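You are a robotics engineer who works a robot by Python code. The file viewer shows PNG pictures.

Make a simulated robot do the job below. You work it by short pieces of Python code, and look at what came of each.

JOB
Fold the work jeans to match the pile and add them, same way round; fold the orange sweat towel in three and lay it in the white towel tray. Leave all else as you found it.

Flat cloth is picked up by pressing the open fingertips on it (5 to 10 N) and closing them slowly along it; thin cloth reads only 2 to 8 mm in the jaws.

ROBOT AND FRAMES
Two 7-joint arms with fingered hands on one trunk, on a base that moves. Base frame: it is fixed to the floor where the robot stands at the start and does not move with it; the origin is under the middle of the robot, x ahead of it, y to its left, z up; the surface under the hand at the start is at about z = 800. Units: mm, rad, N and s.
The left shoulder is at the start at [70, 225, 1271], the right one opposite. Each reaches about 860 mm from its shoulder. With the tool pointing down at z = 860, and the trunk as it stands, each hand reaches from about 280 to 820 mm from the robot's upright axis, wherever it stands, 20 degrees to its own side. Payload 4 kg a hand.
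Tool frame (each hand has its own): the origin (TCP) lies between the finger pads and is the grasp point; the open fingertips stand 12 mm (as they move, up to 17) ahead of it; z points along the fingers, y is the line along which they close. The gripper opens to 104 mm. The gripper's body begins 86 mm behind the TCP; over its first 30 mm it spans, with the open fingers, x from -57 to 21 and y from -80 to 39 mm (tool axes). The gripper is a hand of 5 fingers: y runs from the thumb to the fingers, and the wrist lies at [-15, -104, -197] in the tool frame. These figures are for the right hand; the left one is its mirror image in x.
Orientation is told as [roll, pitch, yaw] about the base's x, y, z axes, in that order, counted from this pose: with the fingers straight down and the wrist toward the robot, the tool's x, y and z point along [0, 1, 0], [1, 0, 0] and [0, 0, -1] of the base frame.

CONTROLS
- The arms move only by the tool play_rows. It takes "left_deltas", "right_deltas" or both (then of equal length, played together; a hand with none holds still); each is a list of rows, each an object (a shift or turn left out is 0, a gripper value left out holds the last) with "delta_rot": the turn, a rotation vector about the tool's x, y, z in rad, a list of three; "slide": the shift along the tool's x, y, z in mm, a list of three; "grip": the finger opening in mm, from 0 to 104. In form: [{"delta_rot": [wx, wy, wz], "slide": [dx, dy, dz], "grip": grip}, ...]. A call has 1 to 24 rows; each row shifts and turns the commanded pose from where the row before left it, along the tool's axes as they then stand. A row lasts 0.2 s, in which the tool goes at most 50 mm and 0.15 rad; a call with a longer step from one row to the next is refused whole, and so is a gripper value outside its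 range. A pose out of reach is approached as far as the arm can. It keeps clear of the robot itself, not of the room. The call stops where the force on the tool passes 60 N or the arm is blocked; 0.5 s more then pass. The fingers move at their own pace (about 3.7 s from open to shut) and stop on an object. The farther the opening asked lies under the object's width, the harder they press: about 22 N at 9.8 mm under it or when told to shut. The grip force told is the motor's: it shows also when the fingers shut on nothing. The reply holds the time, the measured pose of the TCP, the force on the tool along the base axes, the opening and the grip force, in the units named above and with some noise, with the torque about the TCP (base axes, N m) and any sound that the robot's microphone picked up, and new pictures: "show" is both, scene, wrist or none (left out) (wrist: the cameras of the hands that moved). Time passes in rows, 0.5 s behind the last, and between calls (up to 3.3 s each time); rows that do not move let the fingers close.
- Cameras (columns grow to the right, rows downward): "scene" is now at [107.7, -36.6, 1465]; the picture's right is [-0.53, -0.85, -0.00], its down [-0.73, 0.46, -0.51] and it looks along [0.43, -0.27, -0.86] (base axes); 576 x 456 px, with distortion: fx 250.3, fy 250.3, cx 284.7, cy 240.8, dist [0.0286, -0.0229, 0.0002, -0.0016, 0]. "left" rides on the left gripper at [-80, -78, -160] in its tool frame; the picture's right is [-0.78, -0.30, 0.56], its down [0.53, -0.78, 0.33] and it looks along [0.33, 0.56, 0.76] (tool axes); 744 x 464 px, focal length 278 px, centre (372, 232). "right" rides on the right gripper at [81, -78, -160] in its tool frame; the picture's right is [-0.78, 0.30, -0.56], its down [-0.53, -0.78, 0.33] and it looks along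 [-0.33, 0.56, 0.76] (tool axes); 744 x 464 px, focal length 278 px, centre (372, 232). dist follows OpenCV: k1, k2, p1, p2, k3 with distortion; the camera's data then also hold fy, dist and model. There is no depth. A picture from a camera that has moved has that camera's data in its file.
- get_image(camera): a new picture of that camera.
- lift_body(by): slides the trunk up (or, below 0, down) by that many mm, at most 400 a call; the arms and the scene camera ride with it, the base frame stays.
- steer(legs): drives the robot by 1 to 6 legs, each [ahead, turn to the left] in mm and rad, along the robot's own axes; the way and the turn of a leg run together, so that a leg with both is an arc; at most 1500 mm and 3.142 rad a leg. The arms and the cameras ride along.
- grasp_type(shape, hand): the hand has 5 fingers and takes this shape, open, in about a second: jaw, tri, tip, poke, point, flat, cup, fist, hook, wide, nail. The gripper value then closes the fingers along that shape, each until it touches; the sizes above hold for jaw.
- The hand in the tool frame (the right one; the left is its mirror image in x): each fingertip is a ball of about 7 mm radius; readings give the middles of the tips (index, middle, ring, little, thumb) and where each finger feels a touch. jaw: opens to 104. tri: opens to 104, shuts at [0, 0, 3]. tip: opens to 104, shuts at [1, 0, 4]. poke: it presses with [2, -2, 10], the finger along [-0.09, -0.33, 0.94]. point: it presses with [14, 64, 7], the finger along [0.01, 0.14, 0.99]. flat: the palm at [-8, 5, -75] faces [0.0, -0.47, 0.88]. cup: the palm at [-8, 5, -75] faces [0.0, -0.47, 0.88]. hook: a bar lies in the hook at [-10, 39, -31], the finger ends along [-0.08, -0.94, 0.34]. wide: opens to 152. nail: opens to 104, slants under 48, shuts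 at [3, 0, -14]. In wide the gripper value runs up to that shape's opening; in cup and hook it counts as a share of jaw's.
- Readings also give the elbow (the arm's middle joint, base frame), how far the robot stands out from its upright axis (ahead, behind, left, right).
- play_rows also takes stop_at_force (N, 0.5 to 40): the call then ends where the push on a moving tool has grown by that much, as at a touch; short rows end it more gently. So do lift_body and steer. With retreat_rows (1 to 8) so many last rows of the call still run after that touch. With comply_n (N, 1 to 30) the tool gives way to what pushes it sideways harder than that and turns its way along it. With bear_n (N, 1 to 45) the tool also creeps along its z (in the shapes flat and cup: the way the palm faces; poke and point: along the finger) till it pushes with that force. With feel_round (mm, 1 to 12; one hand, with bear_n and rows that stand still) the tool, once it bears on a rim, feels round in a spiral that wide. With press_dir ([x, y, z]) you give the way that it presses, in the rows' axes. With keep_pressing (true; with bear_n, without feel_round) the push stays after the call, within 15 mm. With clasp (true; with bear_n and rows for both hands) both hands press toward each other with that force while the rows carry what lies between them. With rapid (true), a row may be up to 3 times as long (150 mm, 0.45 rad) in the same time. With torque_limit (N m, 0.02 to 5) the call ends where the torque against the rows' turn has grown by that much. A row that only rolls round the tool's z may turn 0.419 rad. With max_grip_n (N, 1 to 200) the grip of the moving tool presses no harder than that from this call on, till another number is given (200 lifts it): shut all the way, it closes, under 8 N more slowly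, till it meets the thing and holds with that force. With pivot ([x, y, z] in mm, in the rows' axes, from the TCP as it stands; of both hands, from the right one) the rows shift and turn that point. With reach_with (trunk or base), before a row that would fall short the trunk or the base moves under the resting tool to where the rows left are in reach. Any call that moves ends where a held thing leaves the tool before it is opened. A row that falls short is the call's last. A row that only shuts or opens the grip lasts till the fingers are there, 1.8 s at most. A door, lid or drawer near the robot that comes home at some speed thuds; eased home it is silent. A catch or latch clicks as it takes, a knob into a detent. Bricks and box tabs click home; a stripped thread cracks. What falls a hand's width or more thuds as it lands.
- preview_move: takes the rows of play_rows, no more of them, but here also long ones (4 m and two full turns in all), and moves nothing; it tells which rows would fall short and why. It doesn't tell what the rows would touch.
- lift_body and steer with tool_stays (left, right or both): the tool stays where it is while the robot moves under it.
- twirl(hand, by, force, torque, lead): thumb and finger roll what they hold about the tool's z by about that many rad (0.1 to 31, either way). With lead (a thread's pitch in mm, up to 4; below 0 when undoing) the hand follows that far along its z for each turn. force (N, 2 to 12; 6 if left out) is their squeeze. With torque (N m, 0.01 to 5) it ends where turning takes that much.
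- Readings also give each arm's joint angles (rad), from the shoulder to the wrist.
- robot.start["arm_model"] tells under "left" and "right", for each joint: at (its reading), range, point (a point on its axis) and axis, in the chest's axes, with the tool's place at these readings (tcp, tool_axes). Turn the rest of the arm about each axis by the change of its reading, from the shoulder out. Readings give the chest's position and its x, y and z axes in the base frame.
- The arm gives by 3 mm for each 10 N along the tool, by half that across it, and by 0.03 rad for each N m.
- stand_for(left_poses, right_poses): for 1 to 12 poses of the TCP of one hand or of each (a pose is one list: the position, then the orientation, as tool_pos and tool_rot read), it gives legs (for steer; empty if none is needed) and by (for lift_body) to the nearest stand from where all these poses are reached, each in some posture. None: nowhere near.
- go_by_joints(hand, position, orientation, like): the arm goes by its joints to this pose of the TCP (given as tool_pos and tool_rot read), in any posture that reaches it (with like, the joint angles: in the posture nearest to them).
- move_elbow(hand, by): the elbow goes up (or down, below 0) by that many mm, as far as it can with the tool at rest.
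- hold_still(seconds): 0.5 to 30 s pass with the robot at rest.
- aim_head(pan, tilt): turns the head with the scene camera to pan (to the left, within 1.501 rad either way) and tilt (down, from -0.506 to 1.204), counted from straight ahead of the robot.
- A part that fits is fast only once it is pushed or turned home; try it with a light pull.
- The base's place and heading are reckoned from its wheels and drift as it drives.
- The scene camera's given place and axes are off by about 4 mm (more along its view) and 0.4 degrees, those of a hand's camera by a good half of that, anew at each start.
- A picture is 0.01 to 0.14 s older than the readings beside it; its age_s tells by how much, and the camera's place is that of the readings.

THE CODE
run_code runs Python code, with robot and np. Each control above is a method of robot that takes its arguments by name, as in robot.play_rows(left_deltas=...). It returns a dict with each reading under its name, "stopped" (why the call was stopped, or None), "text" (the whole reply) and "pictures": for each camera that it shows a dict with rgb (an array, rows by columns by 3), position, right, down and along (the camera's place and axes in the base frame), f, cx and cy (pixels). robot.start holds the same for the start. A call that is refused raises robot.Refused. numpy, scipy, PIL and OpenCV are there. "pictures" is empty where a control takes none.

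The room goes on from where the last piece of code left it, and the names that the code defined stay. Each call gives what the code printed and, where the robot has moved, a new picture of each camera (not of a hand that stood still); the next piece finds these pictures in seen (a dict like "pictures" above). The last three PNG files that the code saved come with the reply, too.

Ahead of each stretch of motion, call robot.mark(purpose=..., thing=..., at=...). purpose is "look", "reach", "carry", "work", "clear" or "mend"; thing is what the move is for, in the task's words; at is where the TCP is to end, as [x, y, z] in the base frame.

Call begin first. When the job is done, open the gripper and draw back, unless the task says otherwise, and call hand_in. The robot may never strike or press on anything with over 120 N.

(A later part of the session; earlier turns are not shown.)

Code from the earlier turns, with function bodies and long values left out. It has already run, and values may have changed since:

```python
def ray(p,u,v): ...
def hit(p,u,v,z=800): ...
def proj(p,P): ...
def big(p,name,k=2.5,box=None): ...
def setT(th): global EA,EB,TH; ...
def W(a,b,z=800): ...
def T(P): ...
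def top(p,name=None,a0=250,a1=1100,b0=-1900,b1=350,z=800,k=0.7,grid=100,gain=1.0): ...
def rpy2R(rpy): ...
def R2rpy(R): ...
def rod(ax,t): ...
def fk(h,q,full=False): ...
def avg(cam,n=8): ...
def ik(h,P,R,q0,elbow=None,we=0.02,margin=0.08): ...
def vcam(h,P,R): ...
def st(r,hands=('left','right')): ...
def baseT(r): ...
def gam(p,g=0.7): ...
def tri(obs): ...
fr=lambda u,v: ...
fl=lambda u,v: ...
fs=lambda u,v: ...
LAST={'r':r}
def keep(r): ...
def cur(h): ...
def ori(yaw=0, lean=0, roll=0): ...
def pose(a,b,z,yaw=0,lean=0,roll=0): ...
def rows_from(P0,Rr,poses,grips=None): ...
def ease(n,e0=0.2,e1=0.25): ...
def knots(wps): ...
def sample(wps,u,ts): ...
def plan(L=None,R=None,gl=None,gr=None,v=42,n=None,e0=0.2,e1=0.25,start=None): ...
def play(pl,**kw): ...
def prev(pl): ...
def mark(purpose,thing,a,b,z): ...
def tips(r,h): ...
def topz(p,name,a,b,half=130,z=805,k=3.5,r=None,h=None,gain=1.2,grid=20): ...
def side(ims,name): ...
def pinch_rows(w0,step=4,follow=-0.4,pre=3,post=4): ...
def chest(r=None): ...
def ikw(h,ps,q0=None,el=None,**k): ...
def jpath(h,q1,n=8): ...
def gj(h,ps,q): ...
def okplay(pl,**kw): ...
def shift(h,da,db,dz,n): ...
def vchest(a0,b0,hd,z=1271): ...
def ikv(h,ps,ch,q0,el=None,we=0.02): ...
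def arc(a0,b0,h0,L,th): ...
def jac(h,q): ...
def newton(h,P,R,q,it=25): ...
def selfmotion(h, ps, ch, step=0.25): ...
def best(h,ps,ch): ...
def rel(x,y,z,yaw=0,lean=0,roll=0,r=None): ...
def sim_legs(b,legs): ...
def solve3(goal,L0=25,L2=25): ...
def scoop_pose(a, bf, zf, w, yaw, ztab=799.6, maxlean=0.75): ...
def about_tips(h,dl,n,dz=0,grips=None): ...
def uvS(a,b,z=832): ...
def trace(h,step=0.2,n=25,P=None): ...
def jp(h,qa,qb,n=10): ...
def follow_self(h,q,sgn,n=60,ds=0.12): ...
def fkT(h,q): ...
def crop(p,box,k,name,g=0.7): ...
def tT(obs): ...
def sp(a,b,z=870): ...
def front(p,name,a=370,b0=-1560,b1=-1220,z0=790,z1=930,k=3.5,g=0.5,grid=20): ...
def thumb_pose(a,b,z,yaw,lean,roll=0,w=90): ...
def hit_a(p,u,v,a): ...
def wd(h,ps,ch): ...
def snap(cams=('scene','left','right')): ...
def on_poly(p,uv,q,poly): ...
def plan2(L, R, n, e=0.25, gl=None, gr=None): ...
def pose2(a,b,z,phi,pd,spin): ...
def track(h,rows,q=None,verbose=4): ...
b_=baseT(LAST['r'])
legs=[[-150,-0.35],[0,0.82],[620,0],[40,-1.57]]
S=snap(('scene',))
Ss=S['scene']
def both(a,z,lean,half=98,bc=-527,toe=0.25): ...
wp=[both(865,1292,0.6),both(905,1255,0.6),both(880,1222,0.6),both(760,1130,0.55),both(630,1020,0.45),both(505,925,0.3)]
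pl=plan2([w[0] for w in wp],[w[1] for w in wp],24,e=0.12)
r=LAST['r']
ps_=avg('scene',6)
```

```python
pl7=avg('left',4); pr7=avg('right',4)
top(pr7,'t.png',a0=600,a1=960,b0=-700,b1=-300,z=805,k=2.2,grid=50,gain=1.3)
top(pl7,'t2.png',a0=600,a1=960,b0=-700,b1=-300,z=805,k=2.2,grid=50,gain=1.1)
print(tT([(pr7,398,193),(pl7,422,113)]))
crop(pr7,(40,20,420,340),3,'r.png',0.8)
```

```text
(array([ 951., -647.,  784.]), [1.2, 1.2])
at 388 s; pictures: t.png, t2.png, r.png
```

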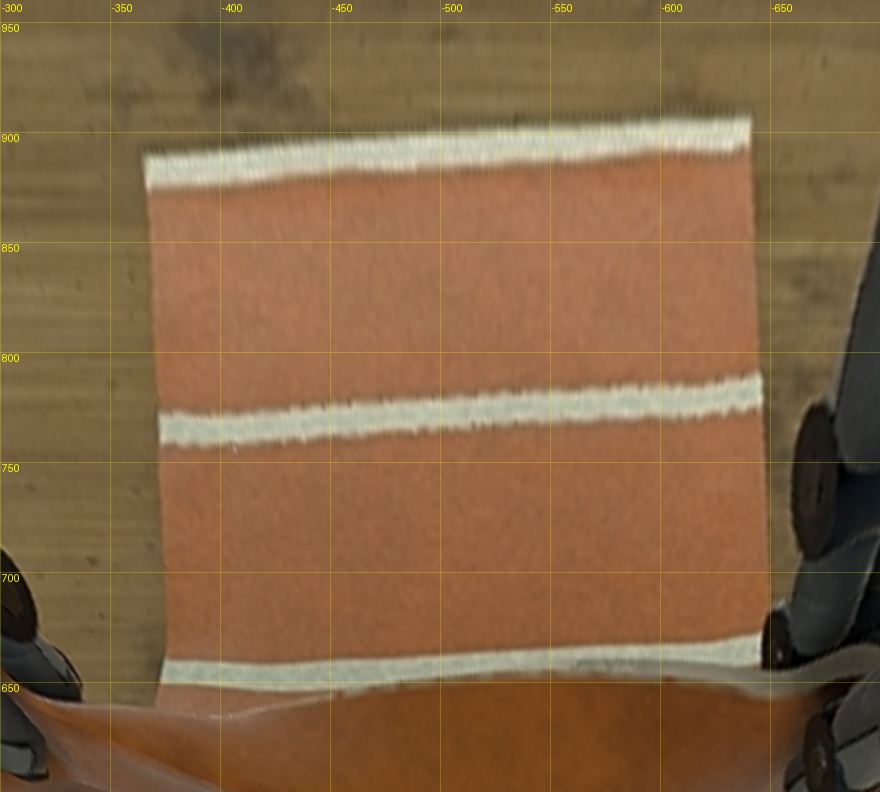

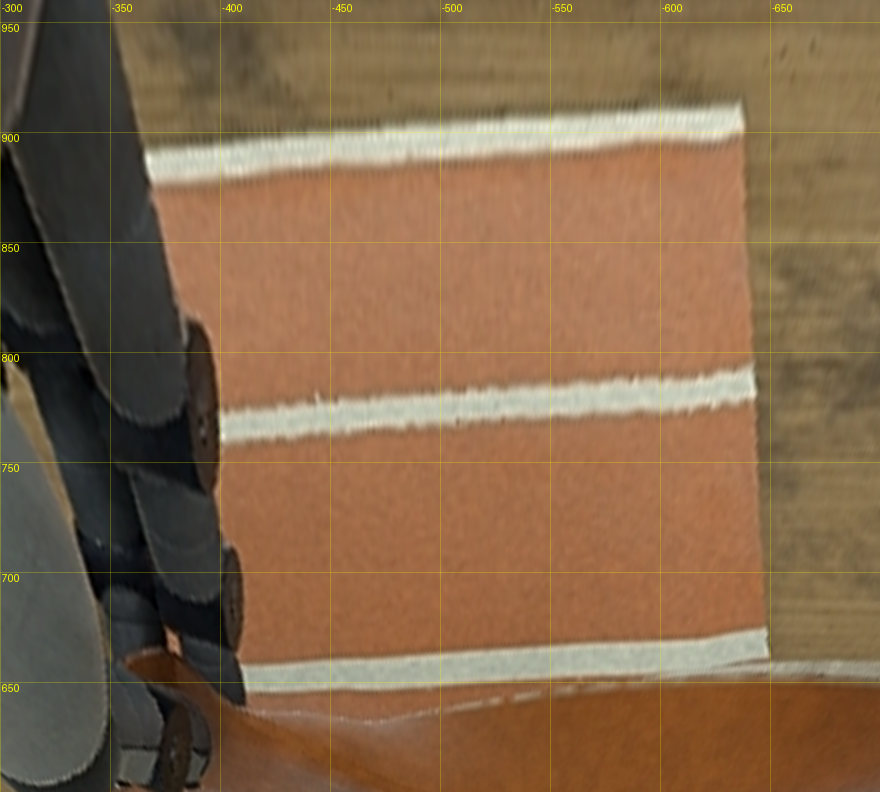

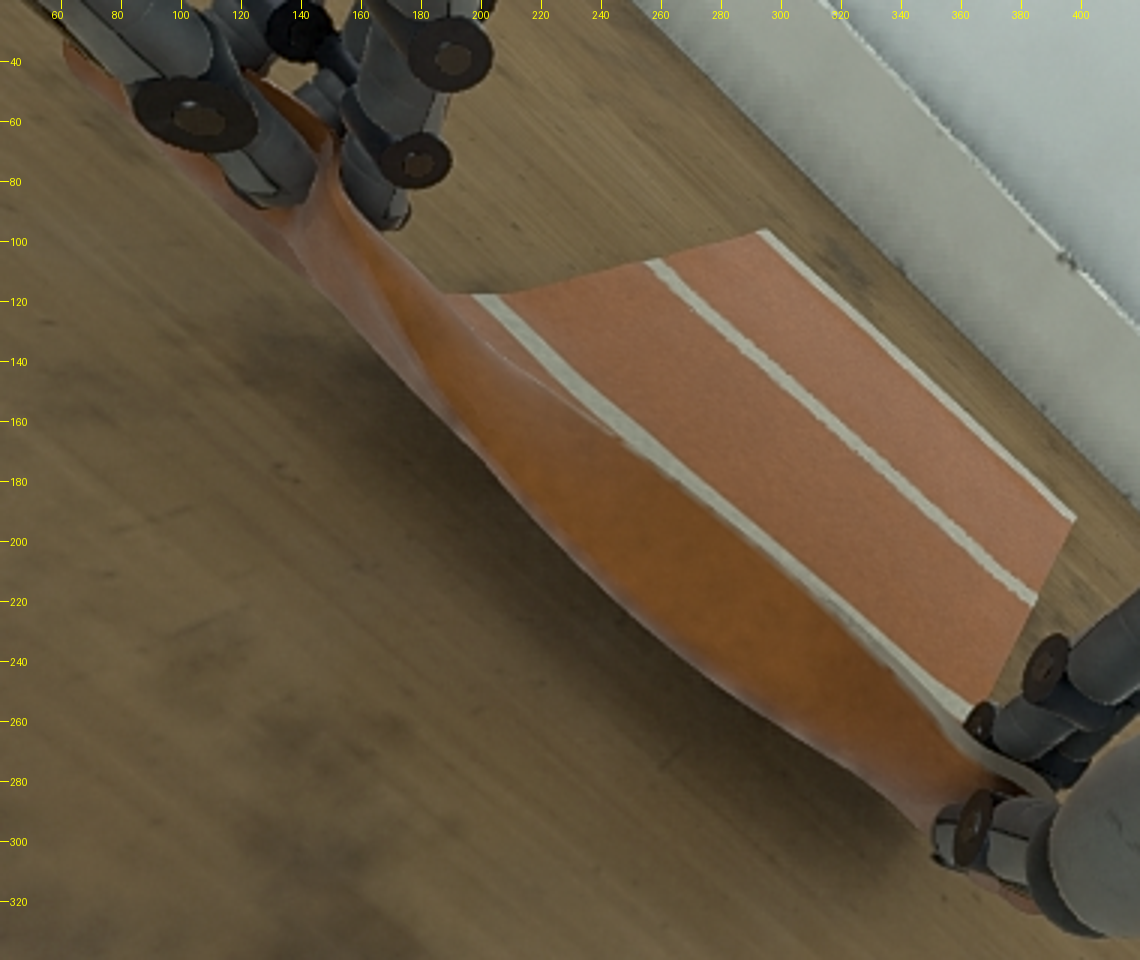

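```python
mark('work','orange sweat towel',705,-510,823)
wp=[both(560,936,0.2,99,-520,0.28),both(630,915,0.1,100,-514,0.32),both(685,867,0.0,100,-511,0.35),both(705,824,-0.08,100,-510,0.35)]
pl=plan2([w[0] for w in wp],[w[1] for w in wp],16,e=0.25)
r=okplay(pl); r=LAST['r']
ps_=avg('scene',6); pl7=avg('left',3); pr7=avg('right',3)
top(ps_,'t.png',a0=500,a1=960,b0=-760,b1=-260,z=808,k=1.8,grid=50,gain=1.3)
```

```text
gap 197.0 200.0 step 21.0 0.035
t 392.2 stopped None base [-79.1, -584.0, -0.439] chest z 1319.7
left T [ 705.4 -410.5  824.9] rot [-0.01  0.07 -0.78] F [0.7, -1.4, -1.0] w 0.0 gf 22.1 elb [ 349. -226. 1026.] q [ 0.29  0.36 -0.53  1.56  0.38 -1.07  0.16]
right T [ 704.8 -609.5  823.9] rot [ 0.    0.08 -0.08] F [0.1, 0.1, 1.1] w 0.0 gf 22.5 elb [ 500. -907. 1157.] q [ 1.02  0.44 -1.71  1.47  0.53 -0.84  1.12]
at 392 s; pictures: scene, right, left, t.png
```

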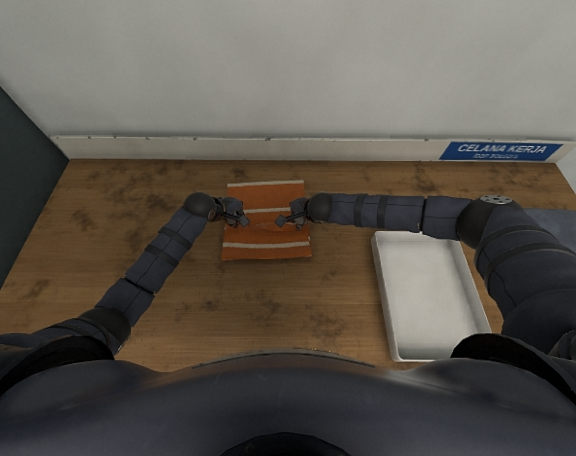

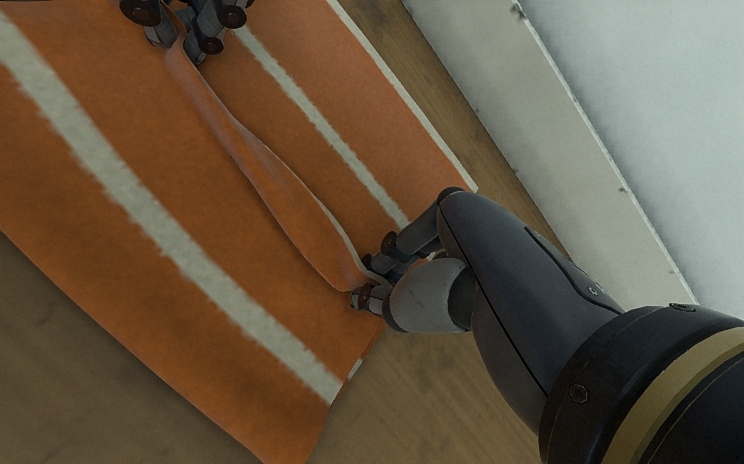

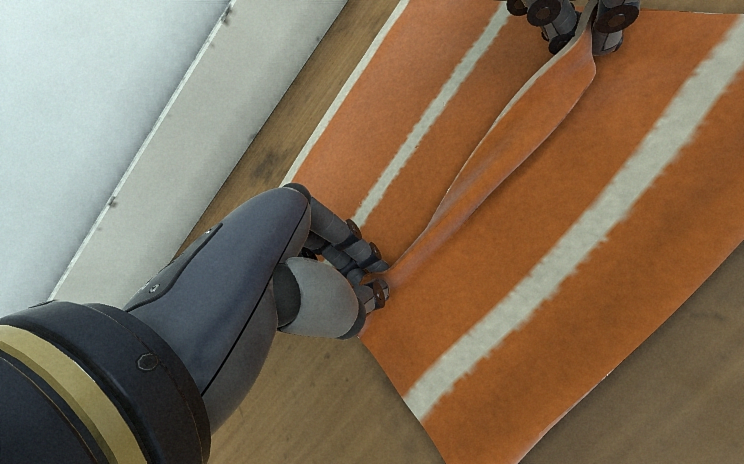

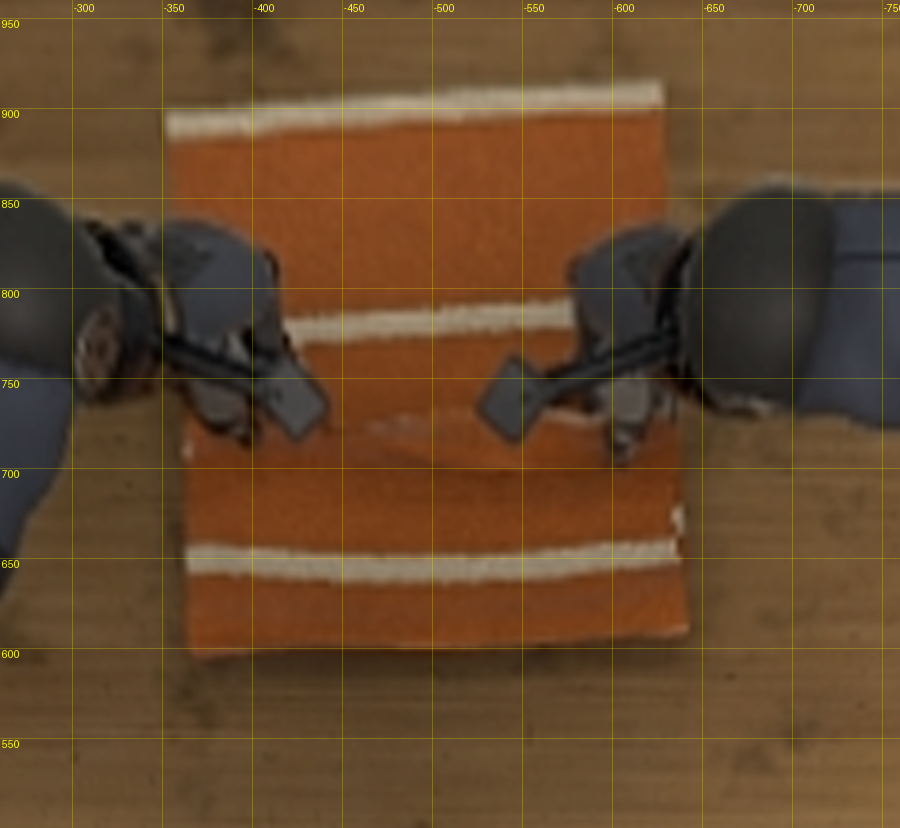

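```python
print('stripe1 right near',tT([(pr7,331,405),(ps_,*np.ravel(proj(ps_,W(648,-634,808)))[:2])]))
top(pr7,'t.png',a0=560,a1=920,b0=-700,b1=-330,z=812,k=2.4,grid=20,gain=1.3)
top(pl7,'t2.png',a0=560,a1=920,b0=-700,b1=-330,z=812,k=2.4,grid=20,gain=1.1)
```

```text
stripe1 right near (array([ 634., -632.,  838.]), [4.2, 0.7])
at 392 s; pictures: t.png, t2.png
```

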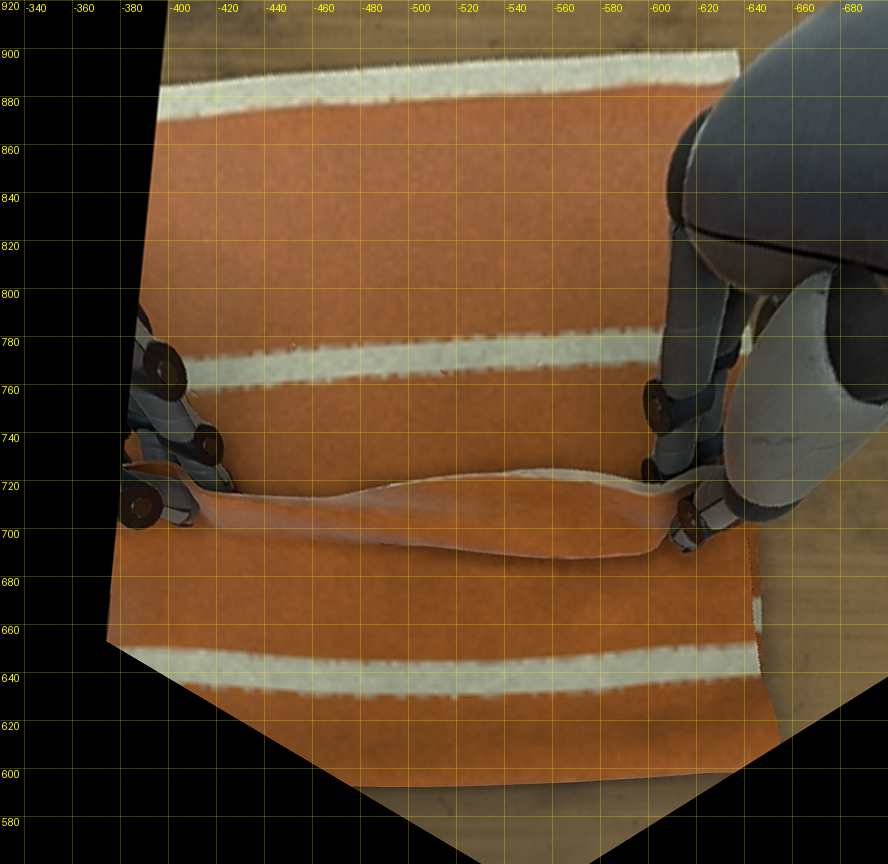

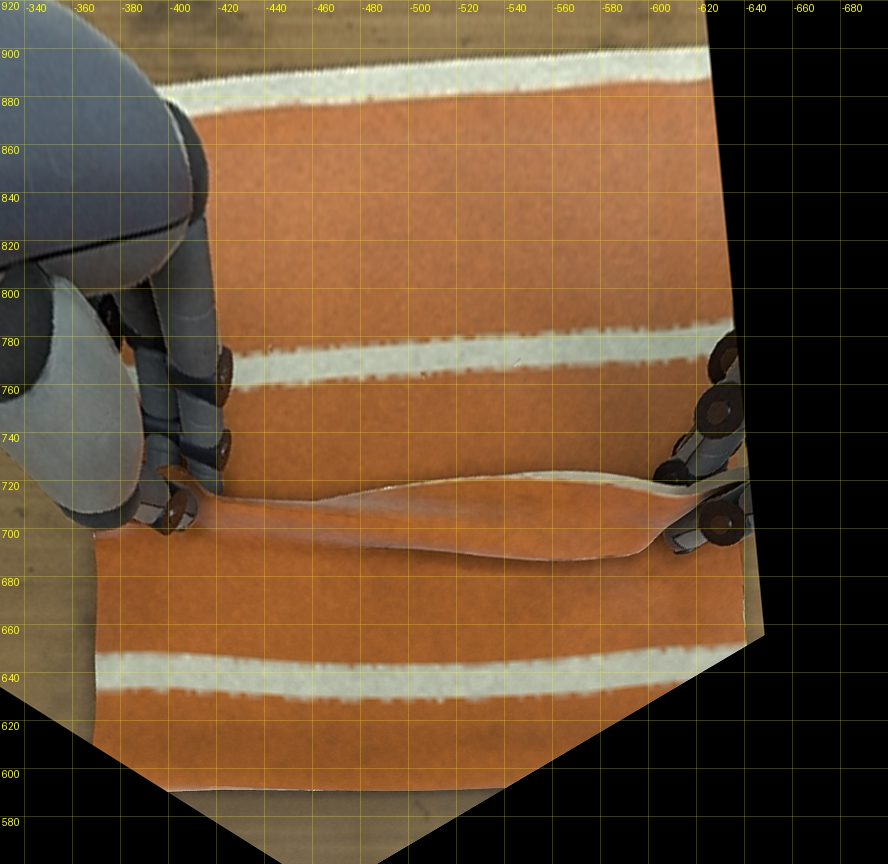

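```python
mark('work','orange sweat towel',690,-510,825)
def both2(aL,aR,z,lean,half,bc,toe): return pose(aL,bc+half,z,-toe,lean),pose(aR,bc-half,z,toe,lean)
wp=[both2(678,680,862,-0.1,101,-511,0.38),both2(655,658,880,-0.15,102,-512,0.42),both2(675,679,852,-0.2,102,-511,0.45),both2(688,692,826,-0.22,102,-511,0.45)]
pl=plan2([w[0] for w in wp],[w[1] for w in wp],13,e=0.25)
r=okplay(pl); r=LAST['r']
pl7=avg('left',3); pr7=avg('right',3)
top(pr7,'t.png',a0=560,a1=920,b0=-700,b1=-330,z=812,k=2.4,grid=20,gain=1.3)
top(pl7,'t2.png',a0=560,a1=920,b0=-700,b1=-330,z=812,k=2.4,grid=20,gain=1.1)
```

```text
gap 199.0 204.0 step 17.9 0.03
t 395.3 stopped None base [-79.1, -584.0, -0.439] chest z 1320.4
left T [ 688.2 -409.6  826.2] rot [ 0.    0.22 -0.88] F [-0.7, -5.4, -0.2] w 0.0 gf 21.7 elb [ 367. -225. 1035.] q [ 0.36  0.37 -0.58  1.53  0.46 -1.22  0.07]
right T [ 692.1 -612.1  826.5] rot [0.   0.22 0.02] F [2.9, 2.2, 1.7] w 0.0 gf 21.7 elb [ 513. -899. 1175.] q [ 1.09  0.41 -1.76  1.43  0.8  -0.85  0.89]
at 395 s; pictures: scene, right, left, t.png, t2.png
```

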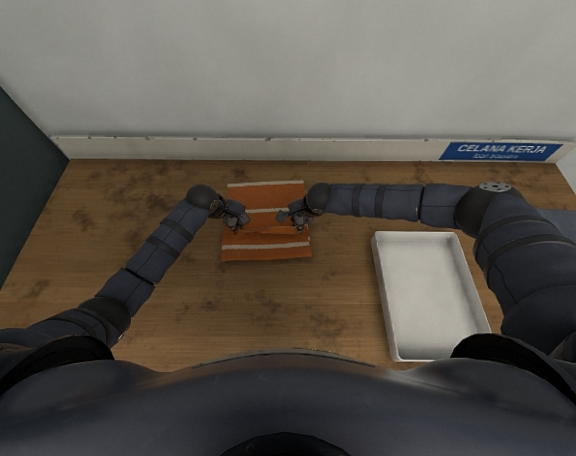

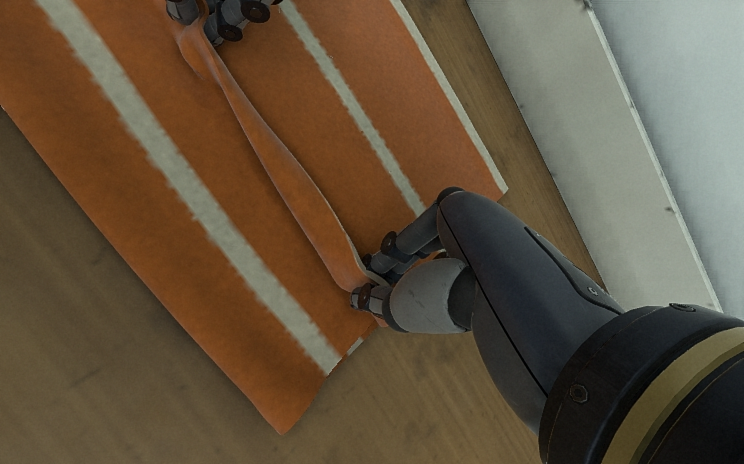

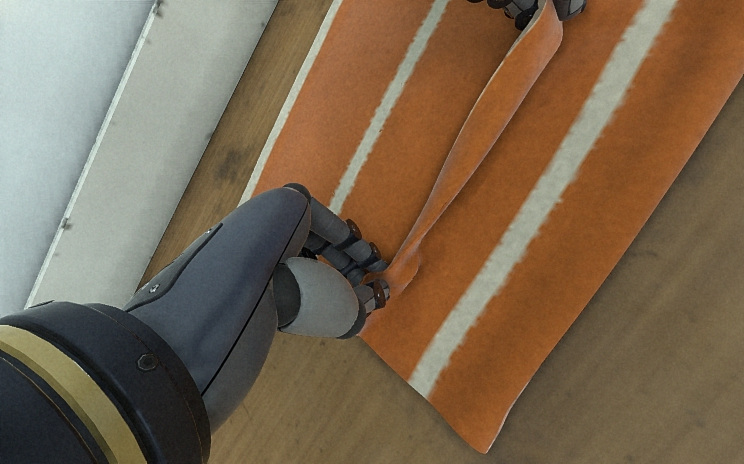

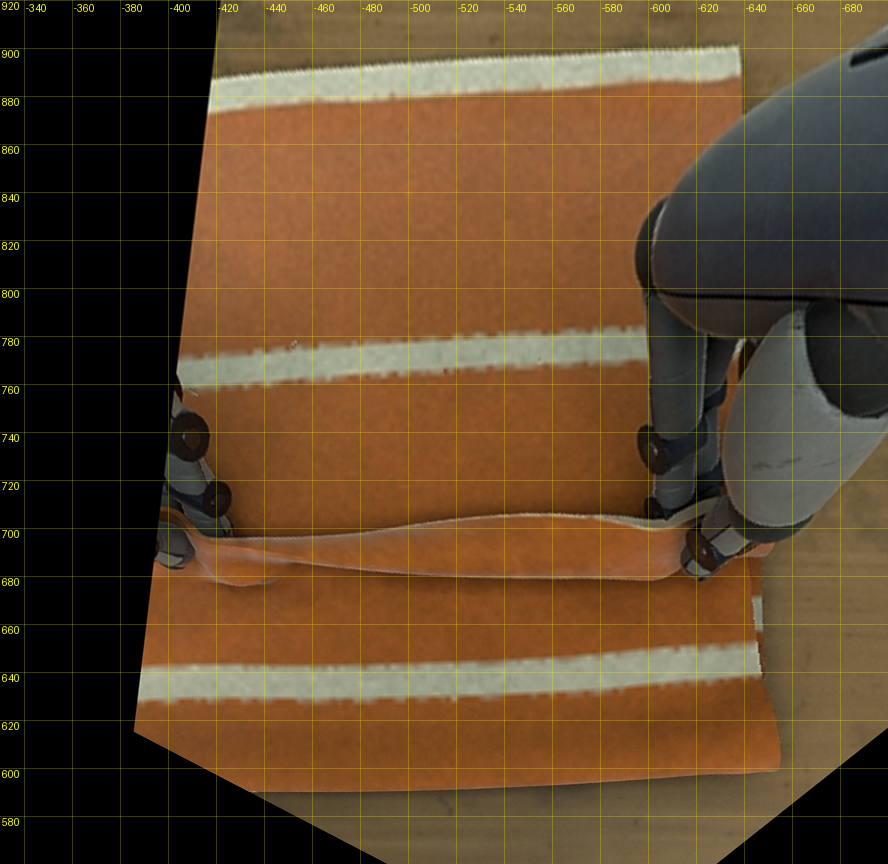

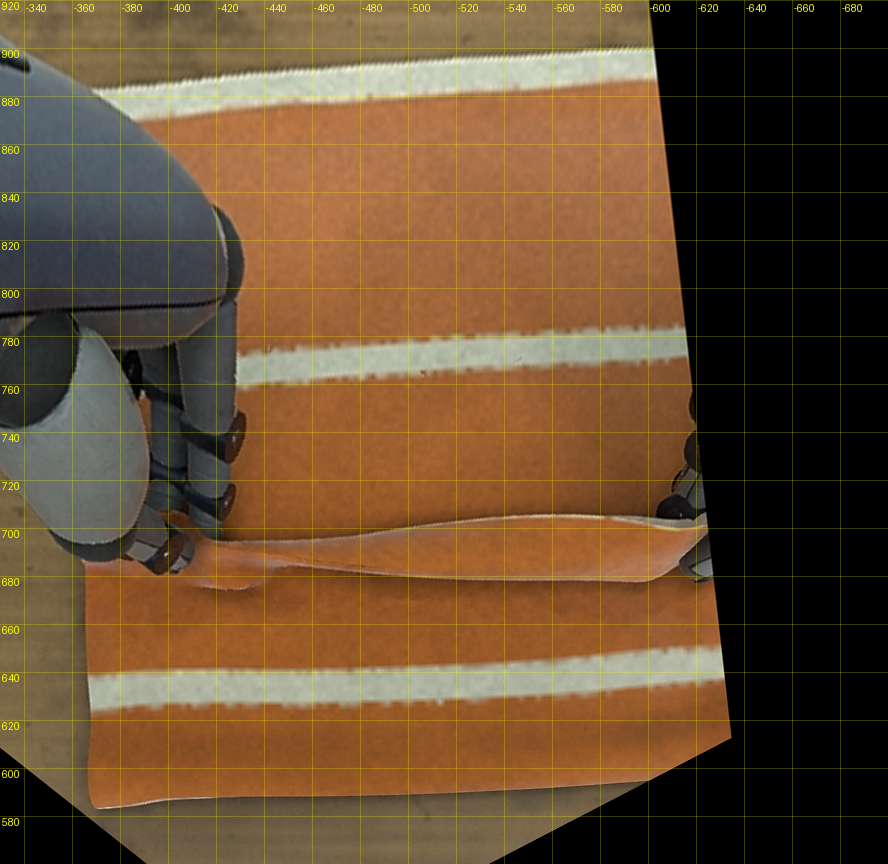

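```python
mark('work','orange sweat towel',719,-510,826)
wp=[both2(712,724,826,-0.22,101,-510,0.45)]
r=okplay(plan2([w[0] for w in wp],[w[1] for w in wp],5,e=0.3))
mark('clear','orange sweat towel',810,-505,880)
wp=[both2(733,745,829,-0.12,100,-509,0.40),both2(765,777,836,0.0,101,-508,0.34),both2(810,822,885,0.0,106,-506,0.3)]
g=np.minimum(44,np.arange(1,15)*6.0)
r=okplay(plan2([w[0] for w in wp],[w[1] for w in wp],14,e=0.55,gl=g,gr=g)); r=LAST['r']
ps_=avg('scene',5); pl7=avg('left',3); pr7=avg('right',3)
top(ps_,'t.png',a0=500,a1=960,b0=-760,b1=-260,z=808,k=1.8,grid=50,gain=1.3)
```

```text
gap 202.0 202.0 step 8.7 0.001
t 396.8 stopped None base [-79.1, -584.0, -0.439] chest z 1320.4
left T [ 712.  -409.2  825.3] rot [-0.    0.23 -0.88] F [-2.5, -4.0, -1.0] w 0.0 gf 22.2 elb [ 387. -235. 1041.] q [ 0.43  0.34 -0.58  1.43  0.49 -1.21  0.03]
right T [ 723.4 -611.3  826.1] rot [-0.    0.22  0.02] F [0.8, 2.5, 0.2] w 0.0 gf 22.0 elb [ 520. -883. 1175.] q [ 1.1   0.36 -1.74  1.29  0.89 -0.81  0.78]
gap 200.0 212.0 step 14.5 0.057
t 400.1 stopped None base [-79.1, -584.0, -0.439] chest z 1319.4
left T [ 810.4 -398.7  885. ] rot [ 0.    0.   -0.73] F [1.1, -0.9, -0.9] w 41.9 gf 0.1 elb [ 424. -248. 1058.] q [ 0.56  0.29 -0.49  1.32  0.43 -1.06  0.09]
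right T [ 823.1 -613.3  883.8] rot [ 0.    0.   -0.14] F [0.4, -0.8, 0.8] w 42.6 gf 0.1 elb [ 532. -872. 1193.] q [ 1.17  0.33 -1.67  1.16  0.77 -0.74  0.91]
at 400 s; pictures: scene, right, left, t.png
```

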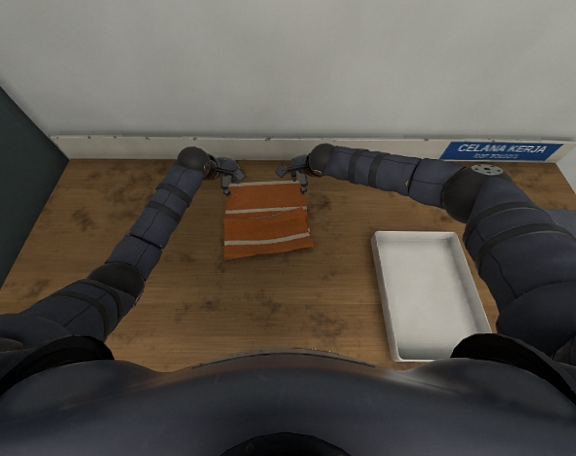

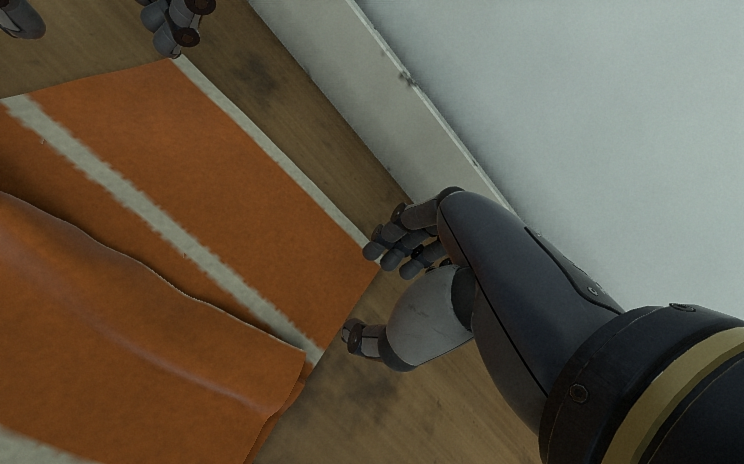

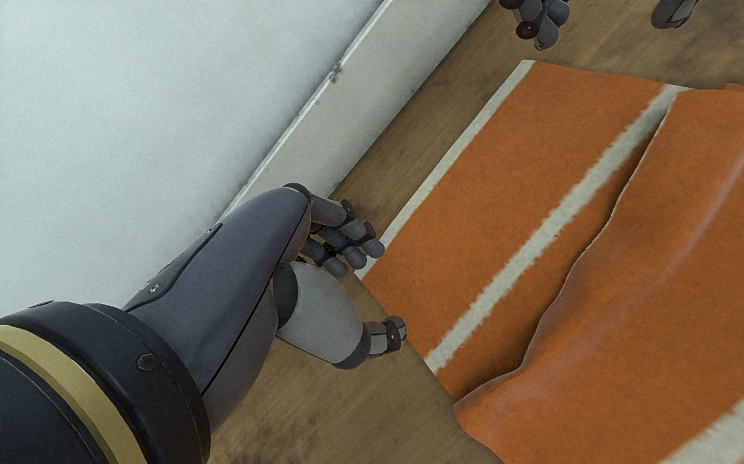

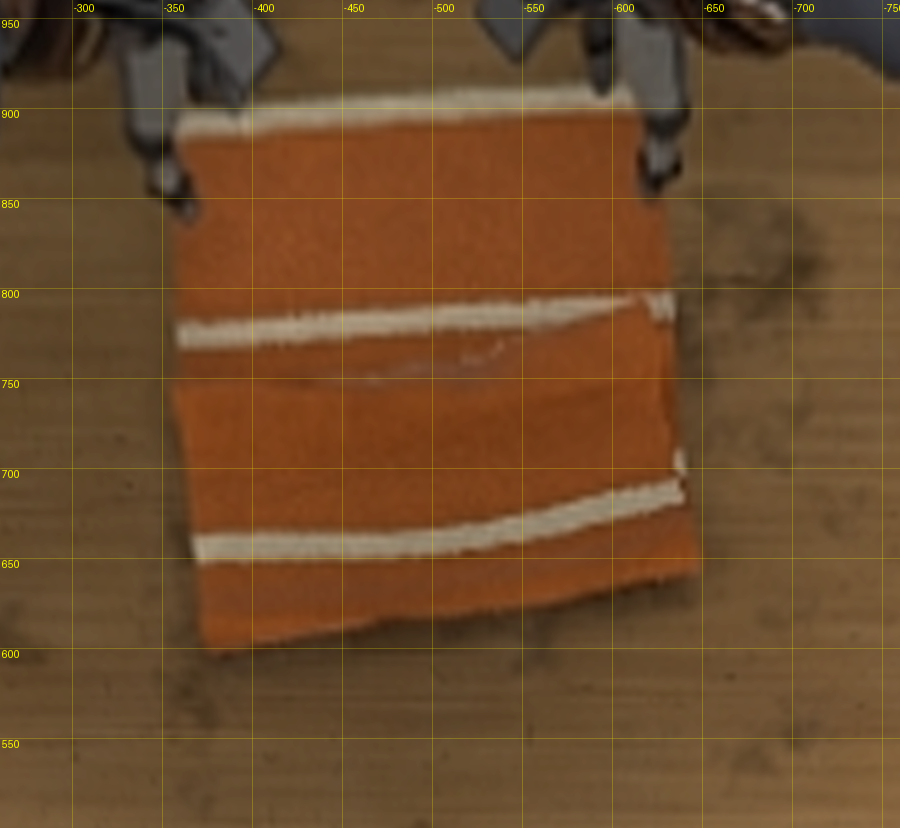

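```python
top(pr7,'t.png',a0=600,a1=940,b0=-700,b1=-330,z=806,k=2.4,grid=20,gain=1.5)
top(pl7,'t2.png',a0=600,a1=940,b0=-700,b1=-330,z=806,k=2.4,grid=20,gain=1.1)
crop(pr7,(150,280,400,464),4.5,'r.png',0.6)
```

```text
at 400 s; pictures: t.png, t2.png, r.png
```

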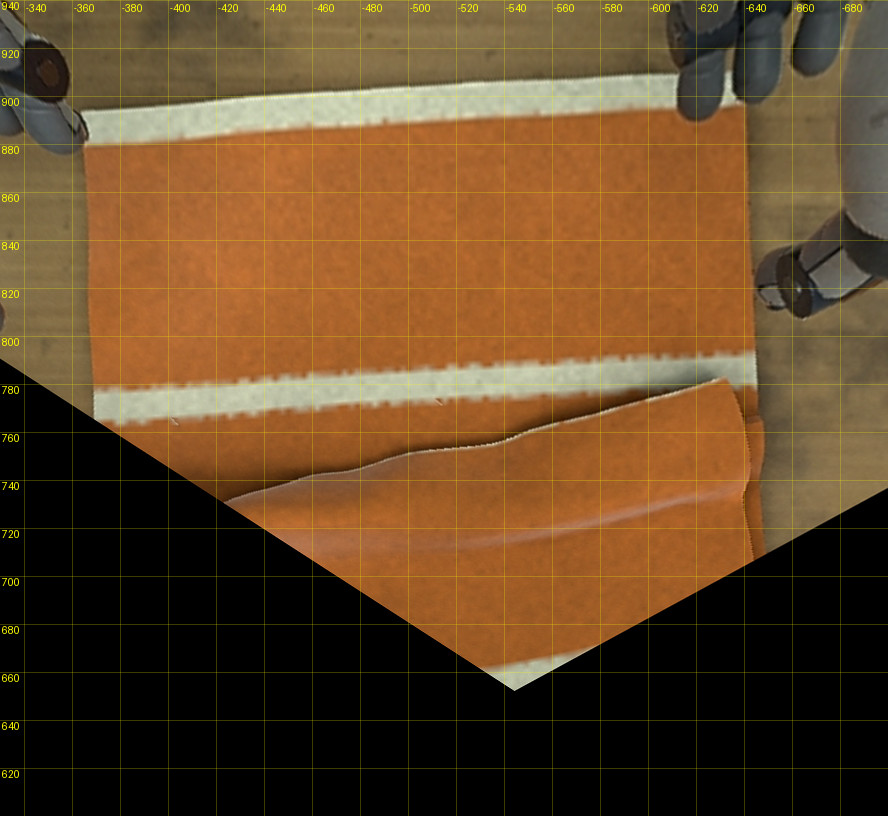

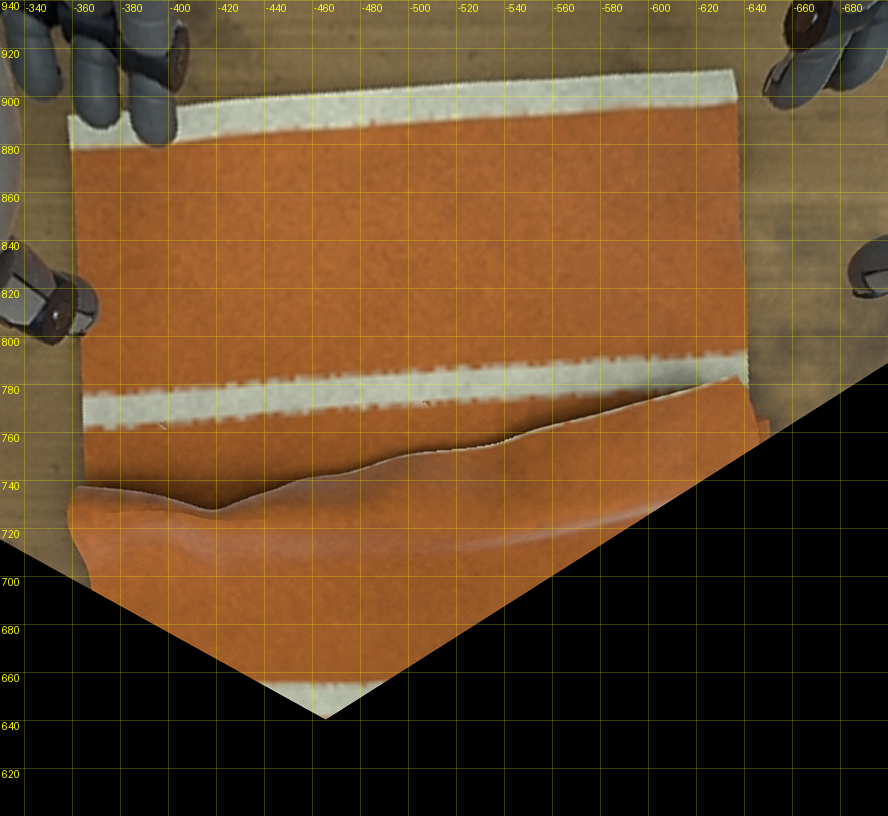

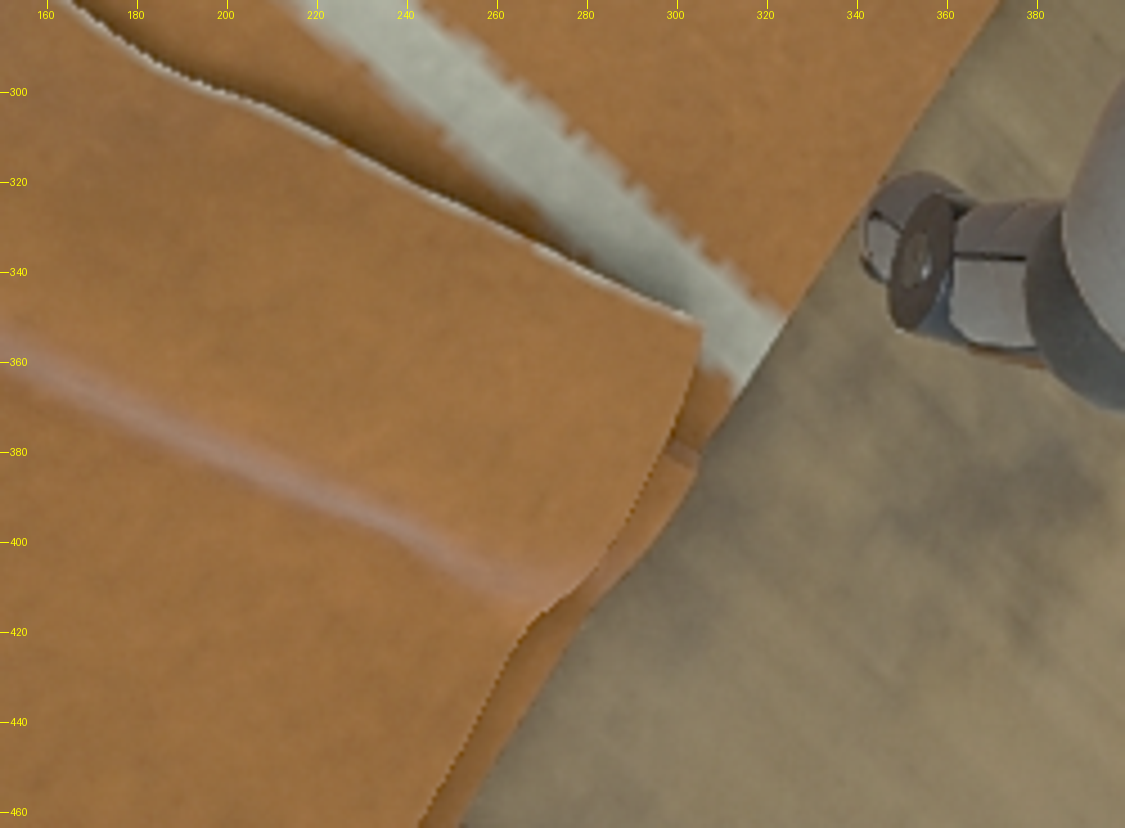

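```python
mark('reach','orange sweat towel',886,-500,814)
L=[pose(880,-400,881,-0.3,0)]; R=[pose(893,-600,881,0.3,0)]
r=okplay(plan2(L,R,6,e=0.4,gl=44,gr=44))
r=keep(robot.lift_body(by=-60)); st(r)
pl7=avg('left',2); pr7=avg('right',2)
topz(pl7,'t.png',880,-410,half=70,z=805,k=5,r=r,h='left'); topz(pr7,'t2.png',890,-590,half=70,z=805,k=5,r=r,h='right')
```

```text
gap 200.0 214.0 step 18.0 0.002
t 401.8 stopped None base [-79.1, -584.0, -0.439] chest z 1319.4
left T [ 880.1 -400.   880.9] rot [ 0.    0.   -0.73] F [0.5, -0.5, -1.6] w 41.9 gf 0.1 elb [ 483. -285. 1099.] q [ 0.78  0.18 -0.5   0.89  0.49 -0.92 -0.06]
right T [ 892.5 -600.1  880.6] rot [ 0.   -0.   -0.13] F [-0.9, -1.7, 1.4] w 42.6 gf 0.0 elb [ 543. -787. 1189.] q [ 1.17  0.07 -1.59  0.61  1.08 -0.61  0.46]
t 403.1 stopped None base [-79.1, -584.0, -0.439] chest z 1259.7
left T [ 880.8 -399.4  821.7] rot [ 0.    0.   -0.73] F [0.5, 0.1, -1.4] w 41.9 gf 0.0 elb [ 483. -283. 1041.] q [ 0.78  0.19 -0.52  0.89  0.5  -0.91 -0.05]
right T [ 892.9 -600.6  820.8] rot [-0.   -0.   -0.13] F [1.1, 0.4, 1.1] w 42.6 gf 0.0 elb [ 545. -787. 1132.] q [ 1.18  0.07 -1.62  0.61  1.1  -0.6   0.47]
at 403 s; pictures: scene, right, left, t.png, t2.png
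```

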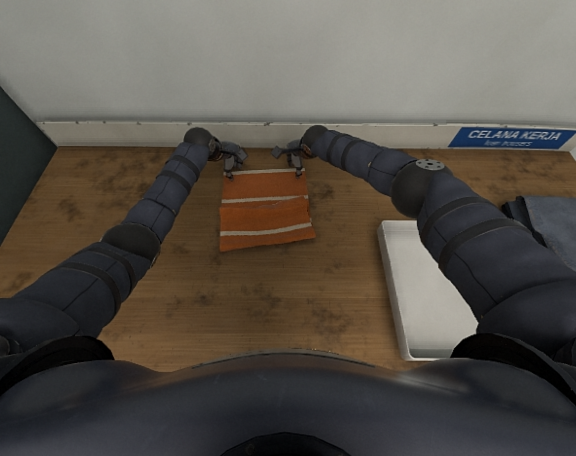

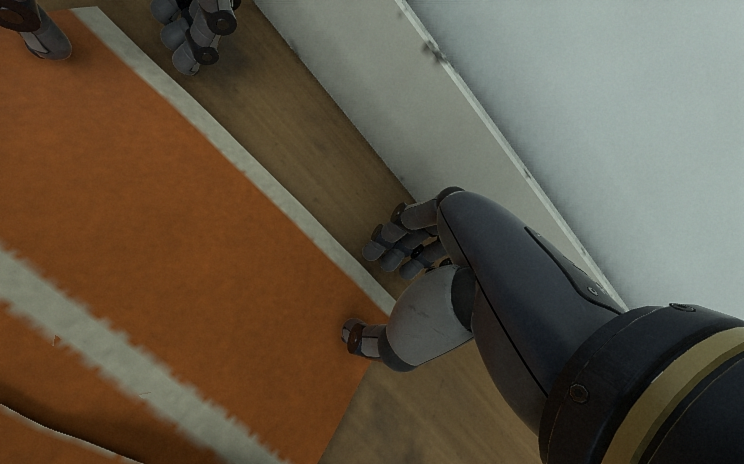

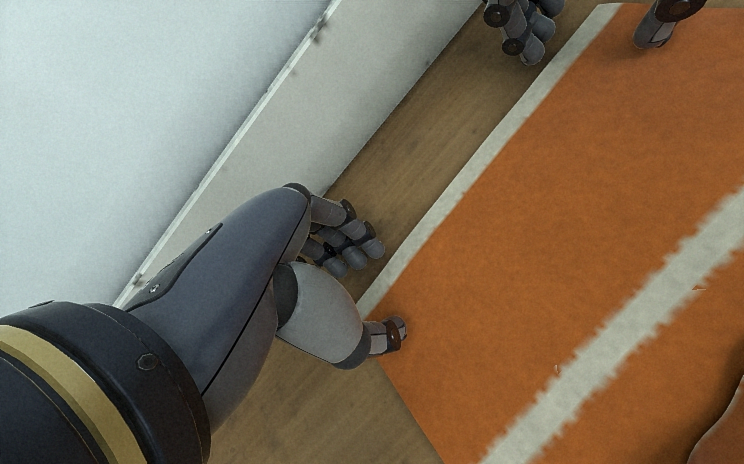

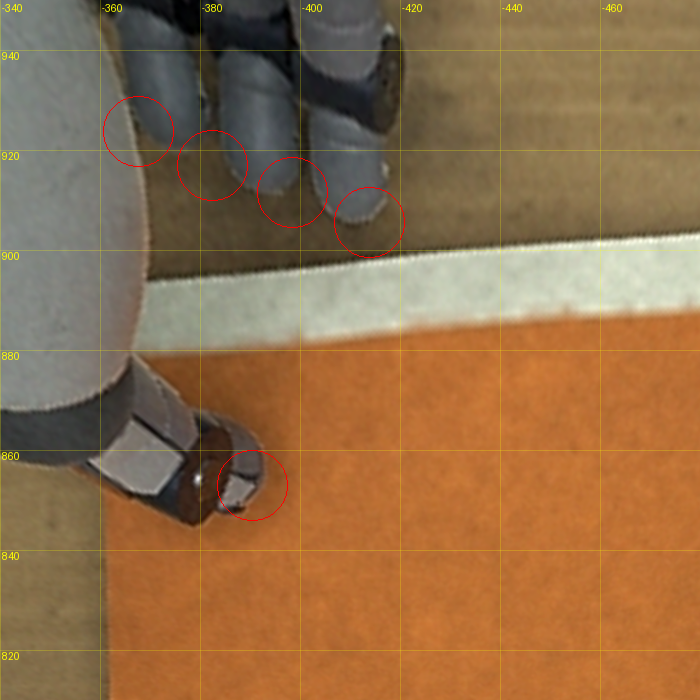

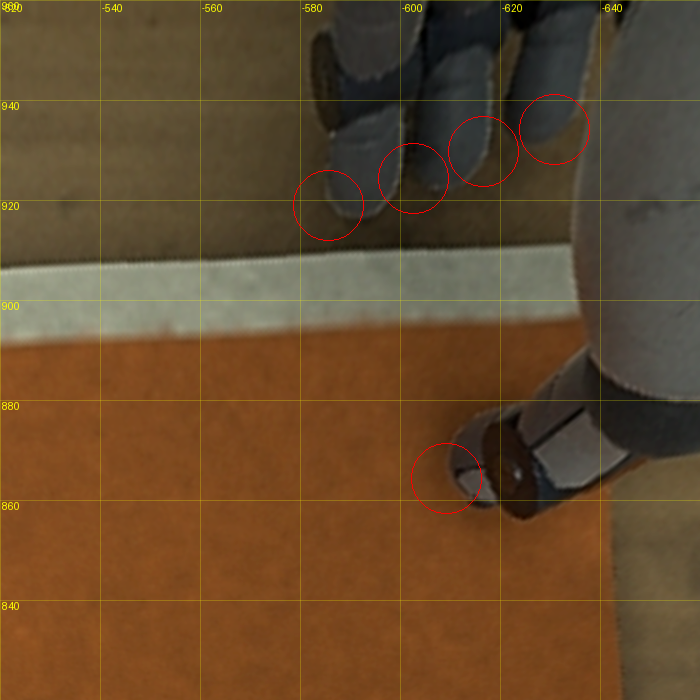

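```python
r=play({'left_deltas':pinch_rows(42,follow=-0.3),'right_deltas':pinch_rows(42,follow=-0.3)},bear_n=7); r=LAST['r']
print(r['left_fingertips'],r['right_fingertips'])
PL,PR=T(cur('left')[0]),T(cur('right')[0])
mark('work','orange sweat towel',PR[0]+30,PR[1]+17,838)
L=[pose(PL[0]+1,PL[1]+3,828,-0.28,0.05),pose(PL[0]+5,PL[1]+13,838,-0.22,0.15)]
R=[pose(PR[0]+5,PR[1]+4,828,0.32,0.05),pose(PR[0]+30,PR[1]+18,838,0.38,0.2)]
r=okplay(plan2(L,R,7,e=0.3)); r=LAST['r']
ps_=avg('scene',5); pl7=avg('left',2); pr7=avg('right',2)
top(ps_,'t.png',a0=520,a1=980,b0=-760,b1=-260,z=808,k=1.8,grid=50,gain=1.3)
```

```text
t 406.6 stopped None base [-79.1, -584.0, -0.439] chest z 1259.8
left T [ 873.1 -398.8  811.3] rot [ 0.   -0.02 -0.73] F [1.6, -3.6, 7.9] w 11.6 gf 21.8 elb [ 476. -280. 1033.] q [ 0.75  0.19 -0.51  0.91  0.5  -0.88 -0.05]
right T [ 883.6 -601.8  813.3] rot [ 0.   -0.01 -0.13] F [0.9, 0.5, 7.6] w 7.6 gf 21.7 elb [ 542. -796. 1127.] q [ 1.16  0.1  -1.63  0.66  1.05 -0.58  0.54]
[[-6.6, 14.8, 3.6], [10.8, 14.3, 3.5], [26.6, 8.6, 0.0], [42.7, 11.8, -11.9], [-1.6, -1.3, -0.9]] [[5.4, 9.4, 2.5], [-10.5, 10.1, 2.9], [-27.6, 5.6, 1.0], [-42.0, 8.0, -11.5], [3.2, 1.7, -2.0]]
gap 201.0 203.0 step 10.0 0.043
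t 408.8 stopped None base [-79.1, -584.0, -0.439] chest z 1259.7
left T [ 876.6 -384.4  830.3] rot [ 0.01 -0.14 -0.66] F [-1.0, -1.3, -2.0] w 8.9 gf 21.7 elb [ 452. -264. 1015.] q [ 0.66  0.24 -0.47  1.09  0.4  -0.84  0.08]
right T [ 913.2 -584.7  832.6] rot [-0.01 -0.19 -0.05] F [-0.4, 0.2, 0.8] w 6.3 gf 22.0 elb [ 541. -796. 1125.] q [ 1.16  0.1  -1.62  0.65  0.93 -0.4   0.56]
at 409 s; pictures: scene, right, left, t.png
```

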